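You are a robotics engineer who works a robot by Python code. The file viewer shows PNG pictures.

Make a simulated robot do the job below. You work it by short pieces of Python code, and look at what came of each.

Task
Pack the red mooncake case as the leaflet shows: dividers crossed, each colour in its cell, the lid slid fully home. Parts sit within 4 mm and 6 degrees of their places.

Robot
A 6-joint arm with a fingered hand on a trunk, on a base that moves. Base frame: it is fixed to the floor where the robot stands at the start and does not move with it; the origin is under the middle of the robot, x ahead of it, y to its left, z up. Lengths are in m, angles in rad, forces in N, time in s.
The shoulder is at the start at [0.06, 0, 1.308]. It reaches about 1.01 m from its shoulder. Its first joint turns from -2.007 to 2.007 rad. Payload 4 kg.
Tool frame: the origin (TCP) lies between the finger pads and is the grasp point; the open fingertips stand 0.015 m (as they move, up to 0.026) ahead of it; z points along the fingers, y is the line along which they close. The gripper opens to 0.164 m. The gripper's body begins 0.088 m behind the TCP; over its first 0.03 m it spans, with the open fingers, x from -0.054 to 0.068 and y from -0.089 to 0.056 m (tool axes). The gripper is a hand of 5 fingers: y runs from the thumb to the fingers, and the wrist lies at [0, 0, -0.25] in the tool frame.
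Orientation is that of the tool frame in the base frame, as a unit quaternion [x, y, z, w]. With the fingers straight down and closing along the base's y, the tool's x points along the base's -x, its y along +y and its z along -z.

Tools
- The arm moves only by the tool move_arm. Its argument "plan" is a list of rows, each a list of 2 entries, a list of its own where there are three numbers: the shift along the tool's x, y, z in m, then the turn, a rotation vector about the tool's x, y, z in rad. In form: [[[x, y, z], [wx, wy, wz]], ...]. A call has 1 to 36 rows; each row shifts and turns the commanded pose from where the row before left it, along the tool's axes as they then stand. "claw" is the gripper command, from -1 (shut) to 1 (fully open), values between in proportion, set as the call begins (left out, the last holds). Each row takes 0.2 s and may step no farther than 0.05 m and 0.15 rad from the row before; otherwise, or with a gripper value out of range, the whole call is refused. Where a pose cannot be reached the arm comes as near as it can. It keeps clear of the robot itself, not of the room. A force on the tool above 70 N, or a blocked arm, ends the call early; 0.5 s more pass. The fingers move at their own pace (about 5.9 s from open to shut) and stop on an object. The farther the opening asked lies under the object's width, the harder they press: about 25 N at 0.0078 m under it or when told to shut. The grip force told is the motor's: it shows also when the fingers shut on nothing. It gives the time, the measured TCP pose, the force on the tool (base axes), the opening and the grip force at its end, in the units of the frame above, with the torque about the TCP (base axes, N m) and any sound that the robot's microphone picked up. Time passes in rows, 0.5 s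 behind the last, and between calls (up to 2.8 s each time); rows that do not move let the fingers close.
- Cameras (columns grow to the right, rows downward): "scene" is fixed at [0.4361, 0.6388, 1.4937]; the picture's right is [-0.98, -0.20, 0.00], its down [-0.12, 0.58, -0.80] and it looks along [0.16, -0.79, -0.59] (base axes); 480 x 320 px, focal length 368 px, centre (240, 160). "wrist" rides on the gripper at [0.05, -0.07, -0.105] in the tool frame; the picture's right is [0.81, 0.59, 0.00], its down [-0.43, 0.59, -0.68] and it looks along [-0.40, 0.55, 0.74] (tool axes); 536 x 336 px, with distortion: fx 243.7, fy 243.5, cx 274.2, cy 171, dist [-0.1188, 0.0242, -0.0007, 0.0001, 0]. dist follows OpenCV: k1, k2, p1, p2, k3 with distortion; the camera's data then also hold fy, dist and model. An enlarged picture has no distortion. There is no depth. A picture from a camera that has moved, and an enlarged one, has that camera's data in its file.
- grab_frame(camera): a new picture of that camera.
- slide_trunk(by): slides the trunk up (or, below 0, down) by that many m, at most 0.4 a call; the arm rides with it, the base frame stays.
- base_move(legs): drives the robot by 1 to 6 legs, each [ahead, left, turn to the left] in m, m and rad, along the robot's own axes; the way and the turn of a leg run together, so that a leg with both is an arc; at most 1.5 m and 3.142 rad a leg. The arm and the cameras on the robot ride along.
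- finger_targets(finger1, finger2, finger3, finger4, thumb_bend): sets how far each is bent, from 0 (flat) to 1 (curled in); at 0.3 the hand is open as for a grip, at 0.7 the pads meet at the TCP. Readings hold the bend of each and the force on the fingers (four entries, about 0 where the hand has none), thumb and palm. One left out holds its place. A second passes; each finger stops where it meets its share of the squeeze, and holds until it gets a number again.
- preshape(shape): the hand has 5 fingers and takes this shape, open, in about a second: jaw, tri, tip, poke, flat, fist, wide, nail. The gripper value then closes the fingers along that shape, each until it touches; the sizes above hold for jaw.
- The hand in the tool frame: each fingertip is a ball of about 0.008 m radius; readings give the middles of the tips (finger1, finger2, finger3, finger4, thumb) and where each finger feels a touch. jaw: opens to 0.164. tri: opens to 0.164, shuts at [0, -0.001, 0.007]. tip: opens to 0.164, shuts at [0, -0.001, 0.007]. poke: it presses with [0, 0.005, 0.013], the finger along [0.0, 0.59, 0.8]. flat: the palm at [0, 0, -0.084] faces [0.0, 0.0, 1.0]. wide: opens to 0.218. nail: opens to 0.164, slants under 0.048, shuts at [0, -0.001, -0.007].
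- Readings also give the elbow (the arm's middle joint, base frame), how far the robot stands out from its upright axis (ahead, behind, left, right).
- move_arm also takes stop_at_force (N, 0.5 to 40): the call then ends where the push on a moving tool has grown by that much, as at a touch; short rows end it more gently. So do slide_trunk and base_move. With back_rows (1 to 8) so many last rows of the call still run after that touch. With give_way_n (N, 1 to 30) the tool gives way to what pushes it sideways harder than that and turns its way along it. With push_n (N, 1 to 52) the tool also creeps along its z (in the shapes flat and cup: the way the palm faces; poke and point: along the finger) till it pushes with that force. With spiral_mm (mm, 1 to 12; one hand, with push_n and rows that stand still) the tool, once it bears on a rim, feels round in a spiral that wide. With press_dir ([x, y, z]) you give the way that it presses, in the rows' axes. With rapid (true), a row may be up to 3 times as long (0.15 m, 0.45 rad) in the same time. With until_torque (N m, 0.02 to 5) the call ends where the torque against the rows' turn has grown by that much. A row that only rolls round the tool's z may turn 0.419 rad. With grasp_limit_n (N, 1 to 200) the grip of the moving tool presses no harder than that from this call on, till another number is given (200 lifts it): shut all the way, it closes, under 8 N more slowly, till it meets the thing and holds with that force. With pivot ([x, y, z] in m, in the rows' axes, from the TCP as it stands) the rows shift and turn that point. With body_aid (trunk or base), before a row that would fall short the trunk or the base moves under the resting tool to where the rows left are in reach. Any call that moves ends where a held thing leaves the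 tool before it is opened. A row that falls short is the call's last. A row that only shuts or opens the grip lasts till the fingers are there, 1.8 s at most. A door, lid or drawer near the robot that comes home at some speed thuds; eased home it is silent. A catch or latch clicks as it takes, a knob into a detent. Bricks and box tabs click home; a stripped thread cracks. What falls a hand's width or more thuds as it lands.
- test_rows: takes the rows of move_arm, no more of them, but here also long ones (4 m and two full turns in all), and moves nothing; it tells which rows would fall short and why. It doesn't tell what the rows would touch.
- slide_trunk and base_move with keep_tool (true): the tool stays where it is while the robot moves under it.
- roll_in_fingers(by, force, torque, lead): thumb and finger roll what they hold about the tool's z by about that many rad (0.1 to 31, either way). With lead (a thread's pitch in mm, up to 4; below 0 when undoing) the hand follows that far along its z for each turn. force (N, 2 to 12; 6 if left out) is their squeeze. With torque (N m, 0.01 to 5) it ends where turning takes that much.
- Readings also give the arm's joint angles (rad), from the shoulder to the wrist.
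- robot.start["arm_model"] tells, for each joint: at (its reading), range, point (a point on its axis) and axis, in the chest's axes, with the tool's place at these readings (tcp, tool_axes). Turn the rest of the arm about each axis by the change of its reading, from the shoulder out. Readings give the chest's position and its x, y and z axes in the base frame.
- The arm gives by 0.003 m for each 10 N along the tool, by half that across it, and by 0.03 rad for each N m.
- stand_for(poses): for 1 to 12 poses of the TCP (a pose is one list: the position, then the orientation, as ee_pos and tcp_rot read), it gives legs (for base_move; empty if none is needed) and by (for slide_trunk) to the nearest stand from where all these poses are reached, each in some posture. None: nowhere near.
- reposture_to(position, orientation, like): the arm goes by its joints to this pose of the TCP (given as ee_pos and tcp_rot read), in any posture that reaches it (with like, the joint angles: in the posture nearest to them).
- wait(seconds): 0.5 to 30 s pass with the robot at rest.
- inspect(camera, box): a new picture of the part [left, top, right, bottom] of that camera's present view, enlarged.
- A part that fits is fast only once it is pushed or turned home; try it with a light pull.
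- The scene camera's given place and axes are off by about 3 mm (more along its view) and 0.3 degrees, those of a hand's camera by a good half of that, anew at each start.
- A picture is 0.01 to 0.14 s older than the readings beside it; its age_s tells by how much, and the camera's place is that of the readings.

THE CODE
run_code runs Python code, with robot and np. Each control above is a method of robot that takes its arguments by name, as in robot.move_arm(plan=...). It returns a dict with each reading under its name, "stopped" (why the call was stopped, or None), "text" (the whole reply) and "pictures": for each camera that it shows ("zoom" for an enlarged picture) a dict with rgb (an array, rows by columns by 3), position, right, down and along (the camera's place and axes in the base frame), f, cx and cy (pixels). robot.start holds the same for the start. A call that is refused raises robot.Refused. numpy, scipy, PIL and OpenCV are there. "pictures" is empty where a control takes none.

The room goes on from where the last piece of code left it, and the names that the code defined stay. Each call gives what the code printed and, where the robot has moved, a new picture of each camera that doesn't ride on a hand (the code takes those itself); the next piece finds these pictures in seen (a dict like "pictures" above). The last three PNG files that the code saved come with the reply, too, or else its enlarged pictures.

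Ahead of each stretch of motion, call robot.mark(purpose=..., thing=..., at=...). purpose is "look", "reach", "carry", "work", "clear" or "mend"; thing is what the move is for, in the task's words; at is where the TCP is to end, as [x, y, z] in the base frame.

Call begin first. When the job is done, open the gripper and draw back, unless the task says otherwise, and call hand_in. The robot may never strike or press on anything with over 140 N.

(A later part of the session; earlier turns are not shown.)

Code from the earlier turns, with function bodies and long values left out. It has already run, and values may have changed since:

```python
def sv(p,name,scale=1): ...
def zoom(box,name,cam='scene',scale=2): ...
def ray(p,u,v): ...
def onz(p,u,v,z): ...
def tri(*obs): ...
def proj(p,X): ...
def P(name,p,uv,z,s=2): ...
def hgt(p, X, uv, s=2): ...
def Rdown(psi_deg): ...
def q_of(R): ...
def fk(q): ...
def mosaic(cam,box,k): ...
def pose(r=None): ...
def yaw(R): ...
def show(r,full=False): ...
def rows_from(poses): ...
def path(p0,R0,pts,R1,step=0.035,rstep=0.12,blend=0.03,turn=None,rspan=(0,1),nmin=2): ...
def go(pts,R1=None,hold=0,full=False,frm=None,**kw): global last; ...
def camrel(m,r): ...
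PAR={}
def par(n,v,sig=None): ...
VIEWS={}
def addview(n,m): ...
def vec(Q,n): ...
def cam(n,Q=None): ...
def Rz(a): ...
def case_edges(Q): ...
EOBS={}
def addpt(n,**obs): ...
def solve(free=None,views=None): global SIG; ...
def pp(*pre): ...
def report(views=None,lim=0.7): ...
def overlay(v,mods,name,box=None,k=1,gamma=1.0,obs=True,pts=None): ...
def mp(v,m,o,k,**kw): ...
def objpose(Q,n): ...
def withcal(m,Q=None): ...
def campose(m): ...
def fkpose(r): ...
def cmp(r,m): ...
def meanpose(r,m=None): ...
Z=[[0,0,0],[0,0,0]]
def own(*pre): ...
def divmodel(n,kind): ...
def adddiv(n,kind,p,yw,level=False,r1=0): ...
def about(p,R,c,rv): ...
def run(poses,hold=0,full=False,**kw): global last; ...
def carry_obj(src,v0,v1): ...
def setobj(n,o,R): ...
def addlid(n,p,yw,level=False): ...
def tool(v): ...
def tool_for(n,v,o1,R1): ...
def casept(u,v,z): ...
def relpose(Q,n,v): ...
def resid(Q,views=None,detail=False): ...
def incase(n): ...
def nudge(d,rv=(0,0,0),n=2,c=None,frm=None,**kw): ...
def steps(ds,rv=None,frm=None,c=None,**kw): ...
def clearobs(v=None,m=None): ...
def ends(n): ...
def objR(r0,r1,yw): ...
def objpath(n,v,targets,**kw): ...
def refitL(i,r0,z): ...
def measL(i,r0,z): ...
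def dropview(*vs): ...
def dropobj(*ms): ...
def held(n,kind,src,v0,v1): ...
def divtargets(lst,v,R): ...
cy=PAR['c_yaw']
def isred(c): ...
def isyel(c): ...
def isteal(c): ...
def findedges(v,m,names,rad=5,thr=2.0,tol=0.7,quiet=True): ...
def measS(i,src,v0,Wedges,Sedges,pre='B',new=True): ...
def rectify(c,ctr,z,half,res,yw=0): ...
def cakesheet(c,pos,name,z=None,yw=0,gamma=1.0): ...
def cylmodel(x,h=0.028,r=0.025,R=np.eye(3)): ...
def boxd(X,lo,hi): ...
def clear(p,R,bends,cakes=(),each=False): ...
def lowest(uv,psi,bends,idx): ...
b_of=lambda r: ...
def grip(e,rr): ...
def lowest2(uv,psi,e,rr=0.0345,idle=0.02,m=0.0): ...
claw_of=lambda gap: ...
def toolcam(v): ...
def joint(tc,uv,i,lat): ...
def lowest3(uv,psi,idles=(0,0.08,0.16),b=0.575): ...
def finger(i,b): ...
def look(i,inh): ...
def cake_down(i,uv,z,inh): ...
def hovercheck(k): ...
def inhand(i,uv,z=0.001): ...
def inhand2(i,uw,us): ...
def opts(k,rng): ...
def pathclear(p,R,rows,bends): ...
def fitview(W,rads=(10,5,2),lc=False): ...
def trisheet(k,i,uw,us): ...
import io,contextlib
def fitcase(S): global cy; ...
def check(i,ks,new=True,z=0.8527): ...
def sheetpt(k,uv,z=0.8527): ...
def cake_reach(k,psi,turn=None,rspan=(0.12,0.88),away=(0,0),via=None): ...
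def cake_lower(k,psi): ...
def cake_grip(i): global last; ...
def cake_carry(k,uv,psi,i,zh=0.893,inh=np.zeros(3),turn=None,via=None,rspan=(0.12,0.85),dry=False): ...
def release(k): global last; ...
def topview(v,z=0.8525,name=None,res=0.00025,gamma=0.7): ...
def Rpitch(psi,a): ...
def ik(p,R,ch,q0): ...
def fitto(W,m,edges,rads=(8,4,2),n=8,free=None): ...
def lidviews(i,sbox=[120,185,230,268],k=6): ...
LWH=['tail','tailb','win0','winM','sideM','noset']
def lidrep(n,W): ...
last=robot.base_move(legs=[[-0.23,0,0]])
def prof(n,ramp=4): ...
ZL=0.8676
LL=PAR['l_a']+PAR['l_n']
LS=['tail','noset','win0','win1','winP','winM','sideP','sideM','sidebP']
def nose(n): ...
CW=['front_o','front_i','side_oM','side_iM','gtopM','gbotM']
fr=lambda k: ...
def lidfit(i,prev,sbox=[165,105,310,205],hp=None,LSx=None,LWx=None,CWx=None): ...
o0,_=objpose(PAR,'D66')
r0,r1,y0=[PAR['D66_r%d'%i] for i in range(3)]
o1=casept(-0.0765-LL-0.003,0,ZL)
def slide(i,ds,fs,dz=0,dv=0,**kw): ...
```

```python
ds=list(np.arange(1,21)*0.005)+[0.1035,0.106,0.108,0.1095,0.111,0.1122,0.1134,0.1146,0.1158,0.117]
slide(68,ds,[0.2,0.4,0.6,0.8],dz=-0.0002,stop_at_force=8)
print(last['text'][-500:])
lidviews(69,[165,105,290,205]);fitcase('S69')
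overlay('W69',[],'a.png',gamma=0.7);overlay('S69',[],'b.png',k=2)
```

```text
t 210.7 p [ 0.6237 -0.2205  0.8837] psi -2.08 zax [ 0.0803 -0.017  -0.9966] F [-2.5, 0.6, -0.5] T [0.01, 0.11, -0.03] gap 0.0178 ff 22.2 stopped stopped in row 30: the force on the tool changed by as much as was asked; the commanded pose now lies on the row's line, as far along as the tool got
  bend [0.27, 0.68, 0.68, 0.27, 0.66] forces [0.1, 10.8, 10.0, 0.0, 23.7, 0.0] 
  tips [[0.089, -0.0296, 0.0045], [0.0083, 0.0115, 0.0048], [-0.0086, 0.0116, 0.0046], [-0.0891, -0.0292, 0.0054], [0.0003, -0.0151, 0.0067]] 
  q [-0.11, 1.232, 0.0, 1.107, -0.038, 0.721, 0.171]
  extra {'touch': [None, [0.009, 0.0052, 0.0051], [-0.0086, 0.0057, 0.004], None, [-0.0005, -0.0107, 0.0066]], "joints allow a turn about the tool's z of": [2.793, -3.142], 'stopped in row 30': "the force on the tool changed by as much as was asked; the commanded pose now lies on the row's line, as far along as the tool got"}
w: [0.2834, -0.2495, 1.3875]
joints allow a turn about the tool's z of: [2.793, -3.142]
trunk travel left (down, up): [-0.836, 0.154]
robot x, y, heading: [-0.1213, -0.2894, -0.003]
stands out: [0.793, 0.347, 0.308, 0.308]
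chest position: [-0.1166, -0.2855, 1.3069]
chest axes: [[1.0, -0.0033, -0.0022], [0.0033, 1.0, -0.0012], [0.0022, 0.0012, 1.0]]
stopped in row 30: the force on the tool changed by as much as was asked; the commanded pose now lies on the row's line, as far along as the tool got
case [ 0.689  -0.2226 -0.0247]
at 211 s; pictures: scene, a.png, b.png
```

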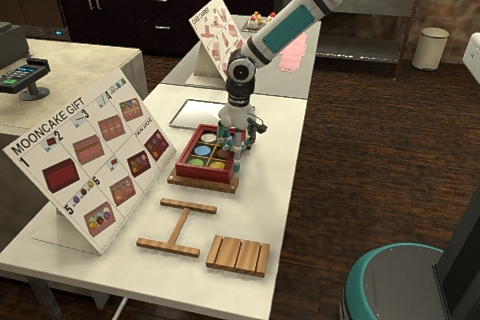

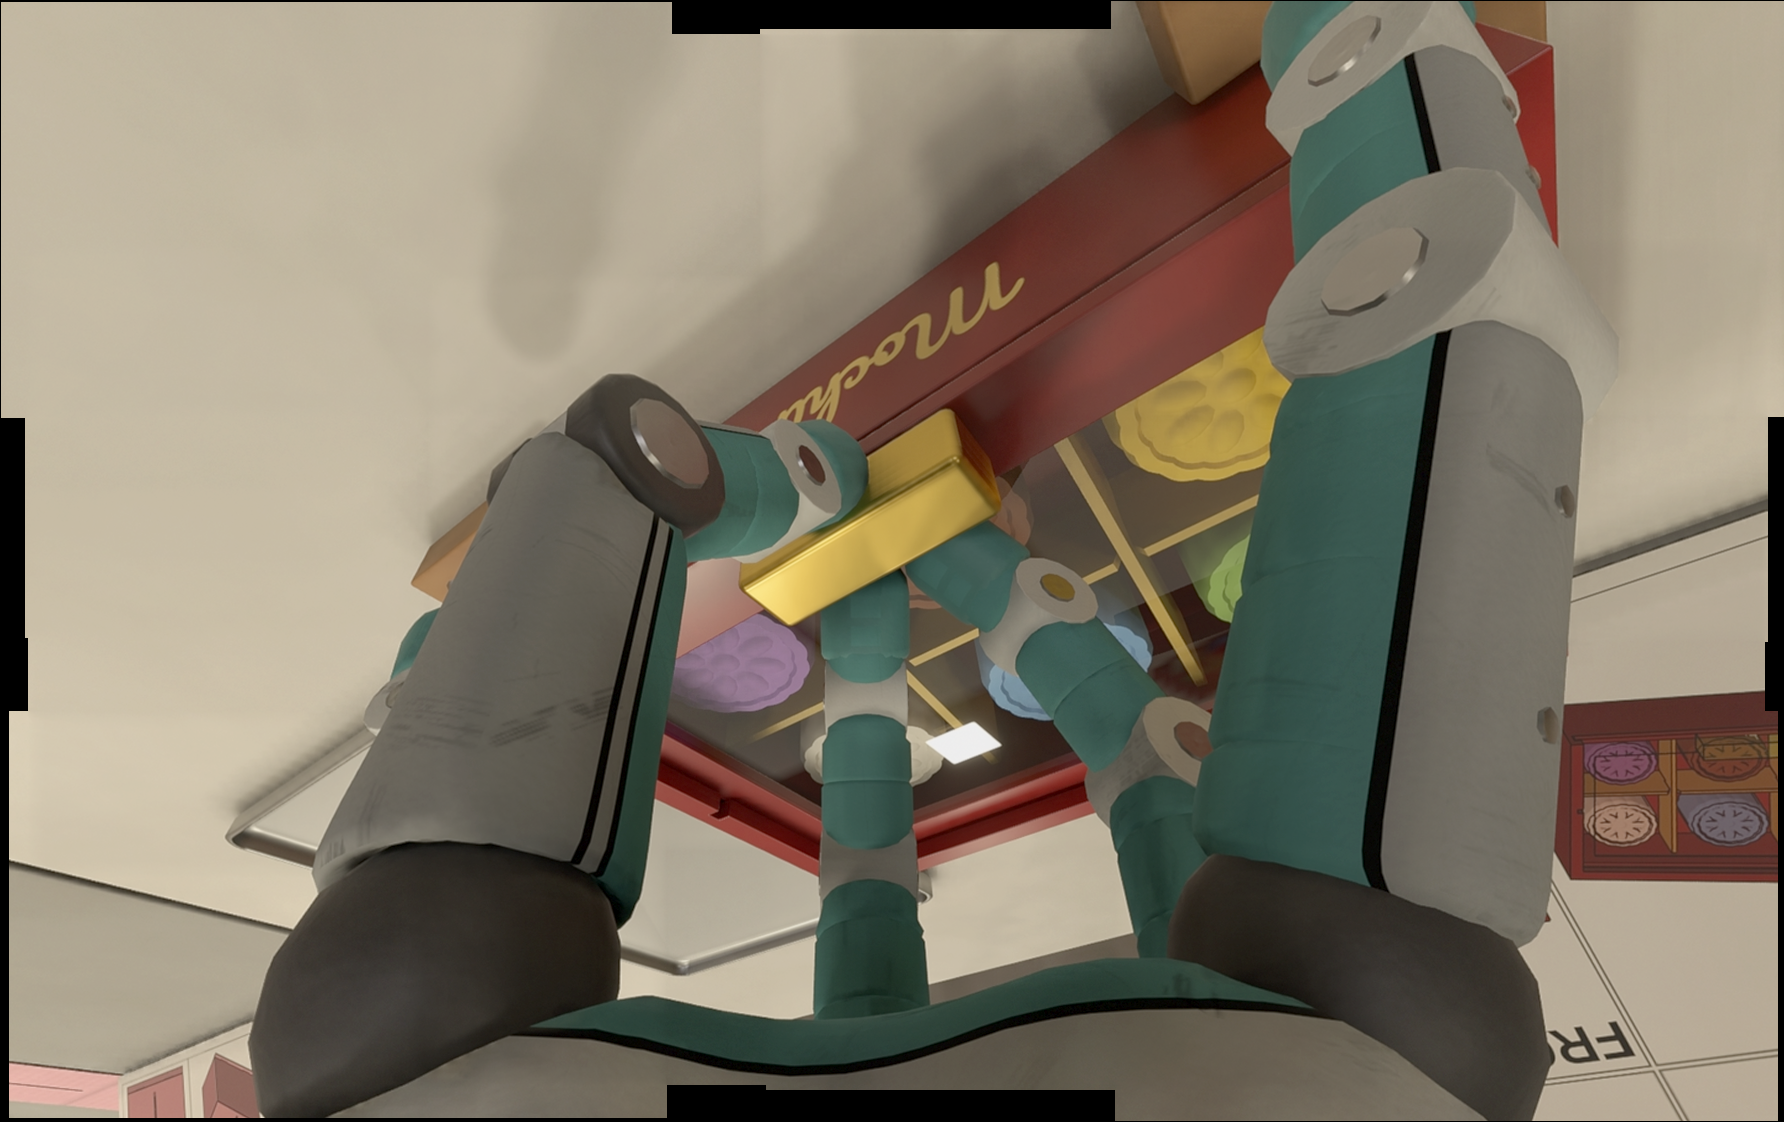

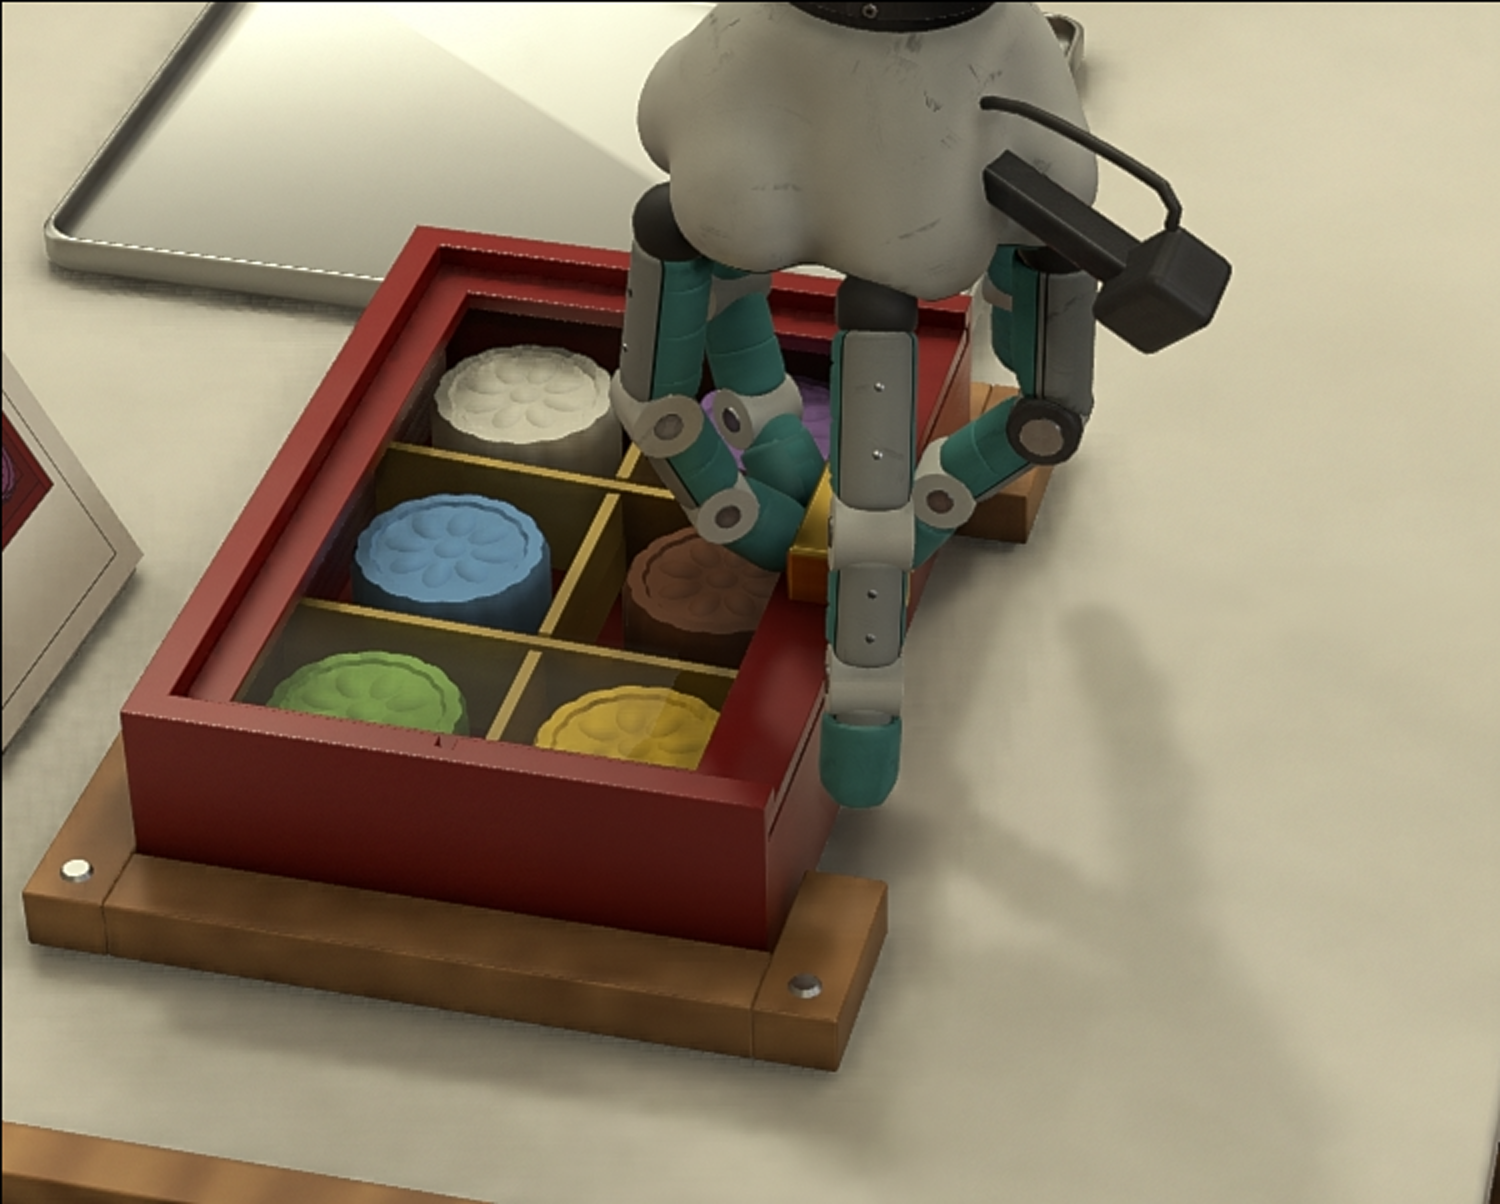

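```python
def seat(S,n):
    addlid(n,casept(-0.0765,0,0.8668),cy,level=True)
    for rad in(4,2):
        findedges(S,n,['win0','win1','winM','tail'],rad);solve(lambda k:k in(n+'_p0',n+'_p1',n+'_r2'),[S])
    print({k[2]:(len(r),round(float(r.mean()),2)) for k,r in resid(PAR,[S],True).items() if k[1]==n});nose(n)
seat('S69','D69')
overlay('S69',['D69'],'a.png',box=(40,100,520,500),k=2);overlay('S69',[],'b.png',box=(350,340,440,440),k=8,gamma=0.6)
```

```text
cost 35.3 n 350
cost 15.6 n 352
{'win0': (18, 0.13), 'win1': (44, 0.91), 'winM': (19, -0.0), 'tail': (20, -1.03)}
nose P [148.6 106.1  -0.7]
nose M [ 147.4 -106.5   -0.7]
tail [ 0.5  0.6 -0.7]
at 211 s; pictures: a.png, b.png
```

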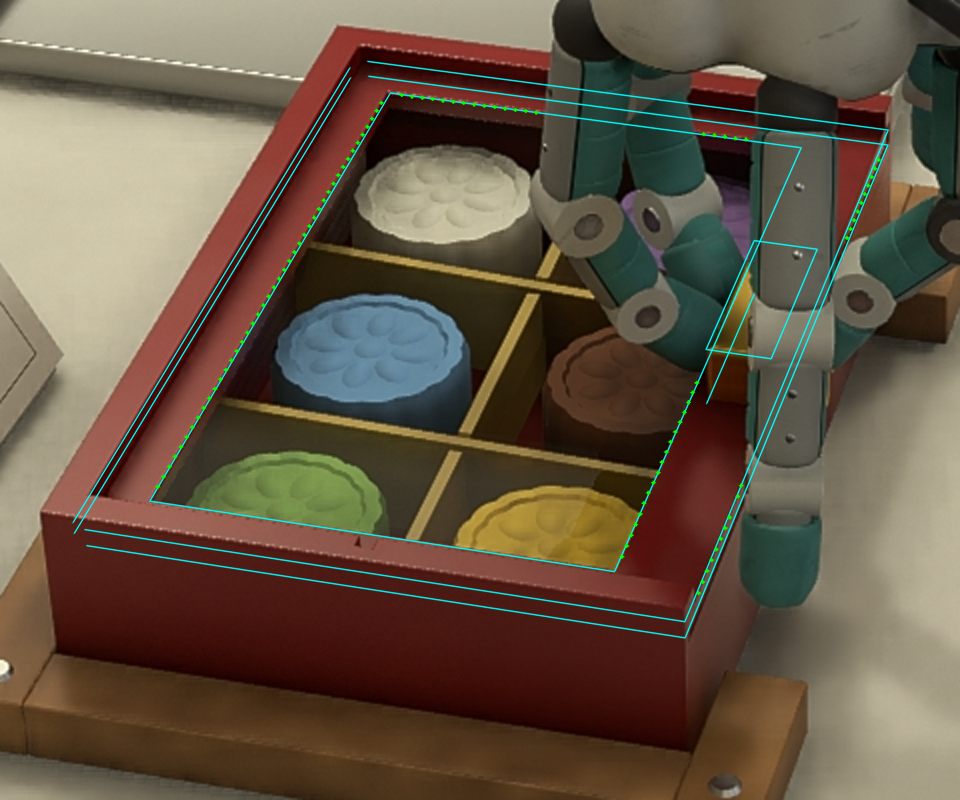

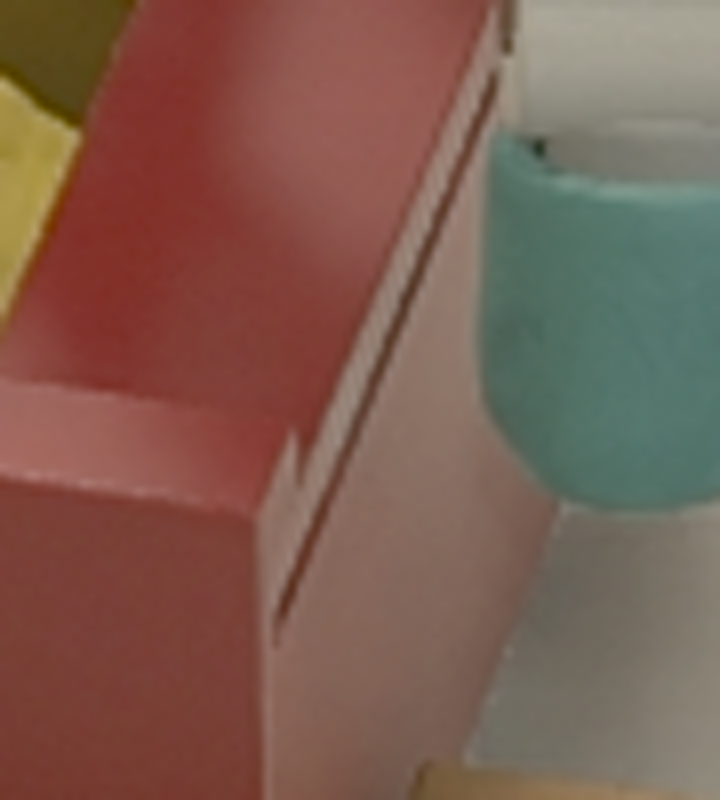

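```python
p,R=meanpose(last);end=p+[-0.12,0,0.13]
robot.mark(purpose='clear',thing='lid',at=list(map(float,end)))
rows=[Z]*4+path(p,R,[p+[0,0,0.05],end],R,step=0.028,blend=0.025)
last=robot.move_arm(plan=rows,claw=0.2);show(last,True)
addview('S70',mosaic('scene',[165,105,290,205],6));addview('W70',mosaic('wrist',[30,0,536,320],3));fitcase('S70');seat('S70','D70')
overlay('S70',[],'a.png',k=2);topview('S70',name='b.png');overlay('W70',[],'c.png',gamma=0.7)
```

```text
t 215.4 p [ 0.5039 -0.2215  1.0146] psi -1.99 zax [ 0.0859 -0.0171 -0.9962] F [-0.2, -0.8, 0.4] T [-0.02, -0.03, 0.0] gap 0.0976 ff 0.1 stopped None
  bend [0.0, 0.46, 0.46, 0.09, 0.46] forces [0.0, 0.0, 0.1, 0.0, 0.0, 0.0] 
  tips [[0.1116, -0.0364, -0.0104], [0.0339, 0.0461, 0.0057], [-0.0335, 0.0462, 0.0066], [-0.1074, -0.0354, -0.0061], [-0.0002, -0.0564, 0.0062]] 
  q [-0.133, 0.698, 0.0, 1.758, -0.049, 0.602, 0.204]
  extra {"joints allow a turn about the tool's z of": [2.793, -3.142]}
case [ 0.6891 -0.2226 -0.0246]
cost 36.7 n 427
cost 2.3 n 409
{'win0': (32, -0.03), 'win1': (44, 0.33), 'winM': (39, -0.0), 'tail': (7, -0.28)}
nose P [148.2 106.8  -0.7]
nose M [ 148.1 -105.8   -0.7]
tail [ 0.7  0.6 -0.7]
at 215 s; pictures: scene, a.png, b.png, c.png
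```

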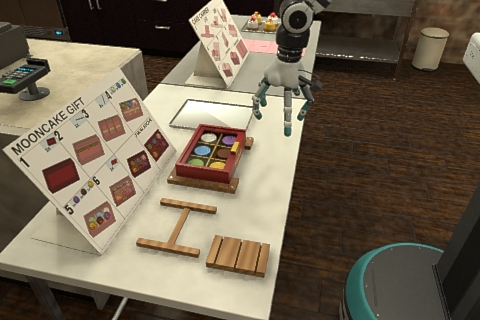

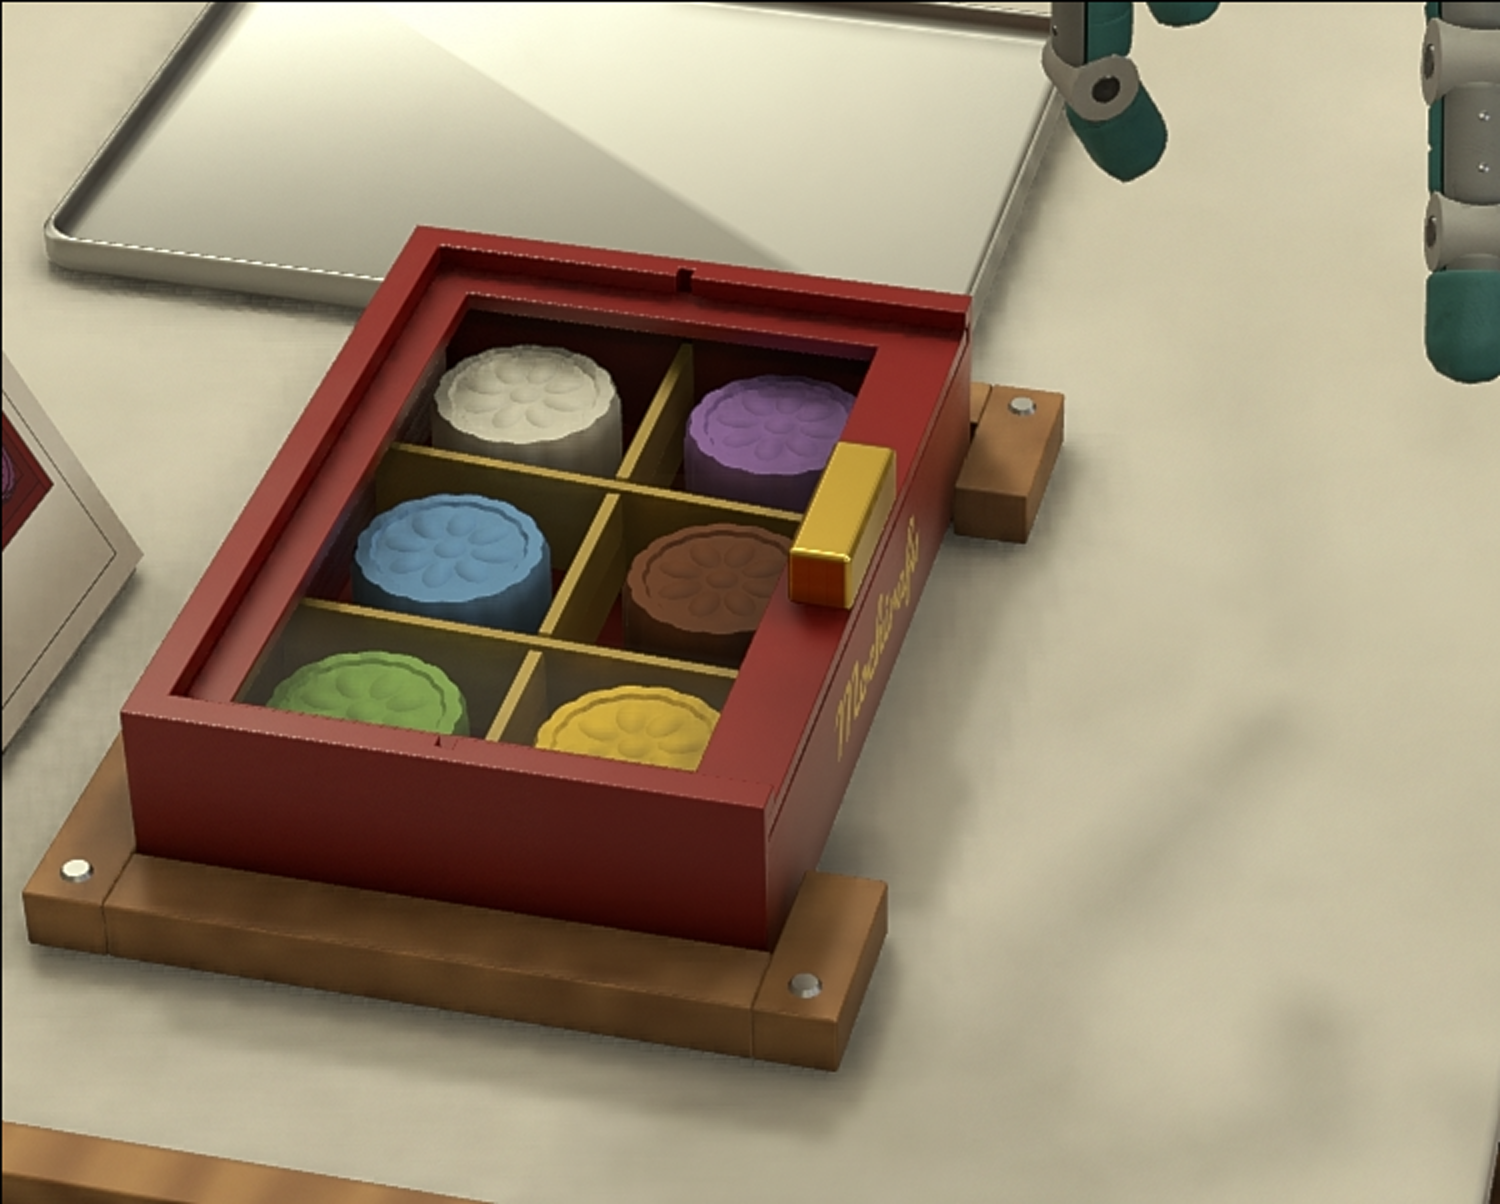

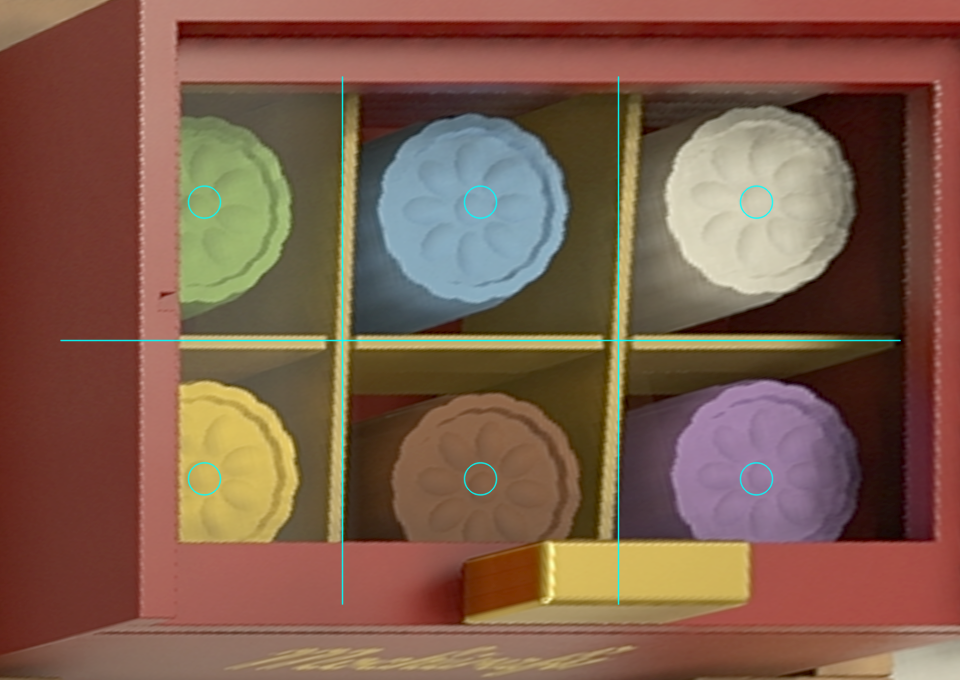

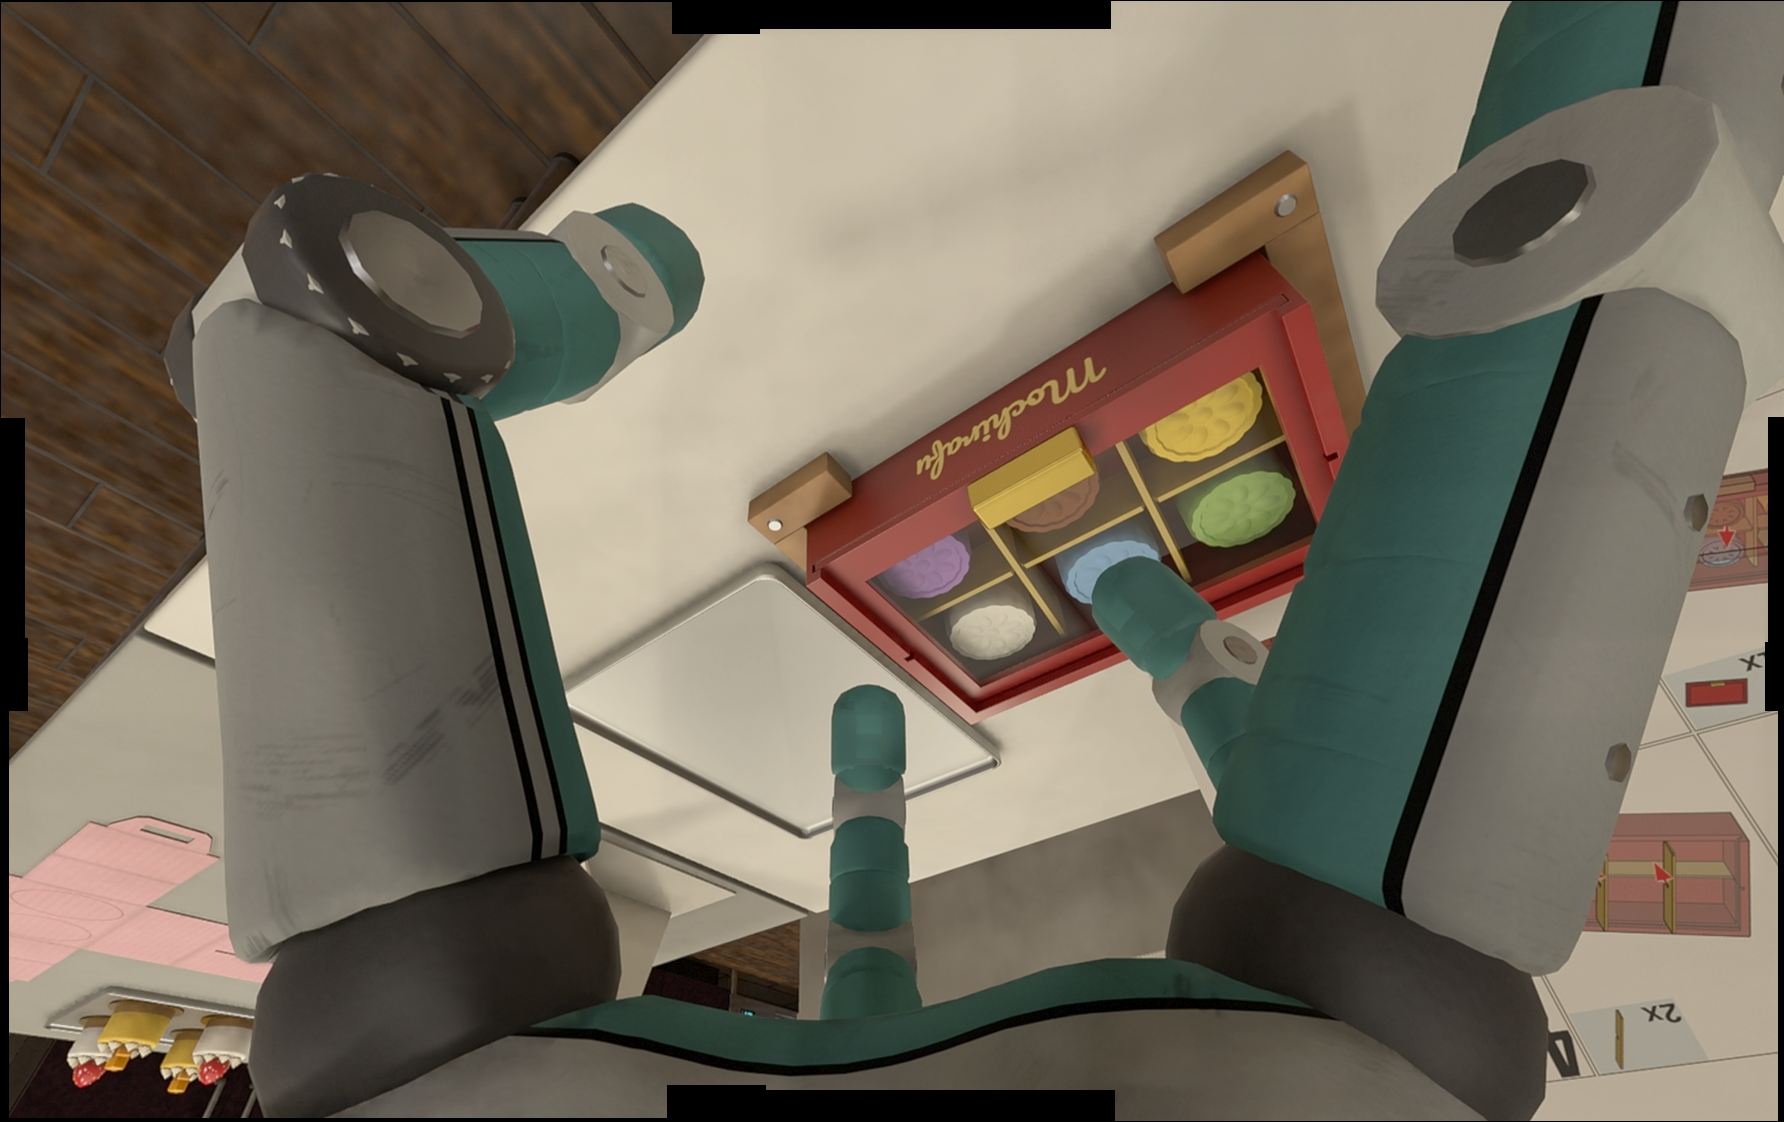

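Request:
hand_in()

```text
Handed in.
```

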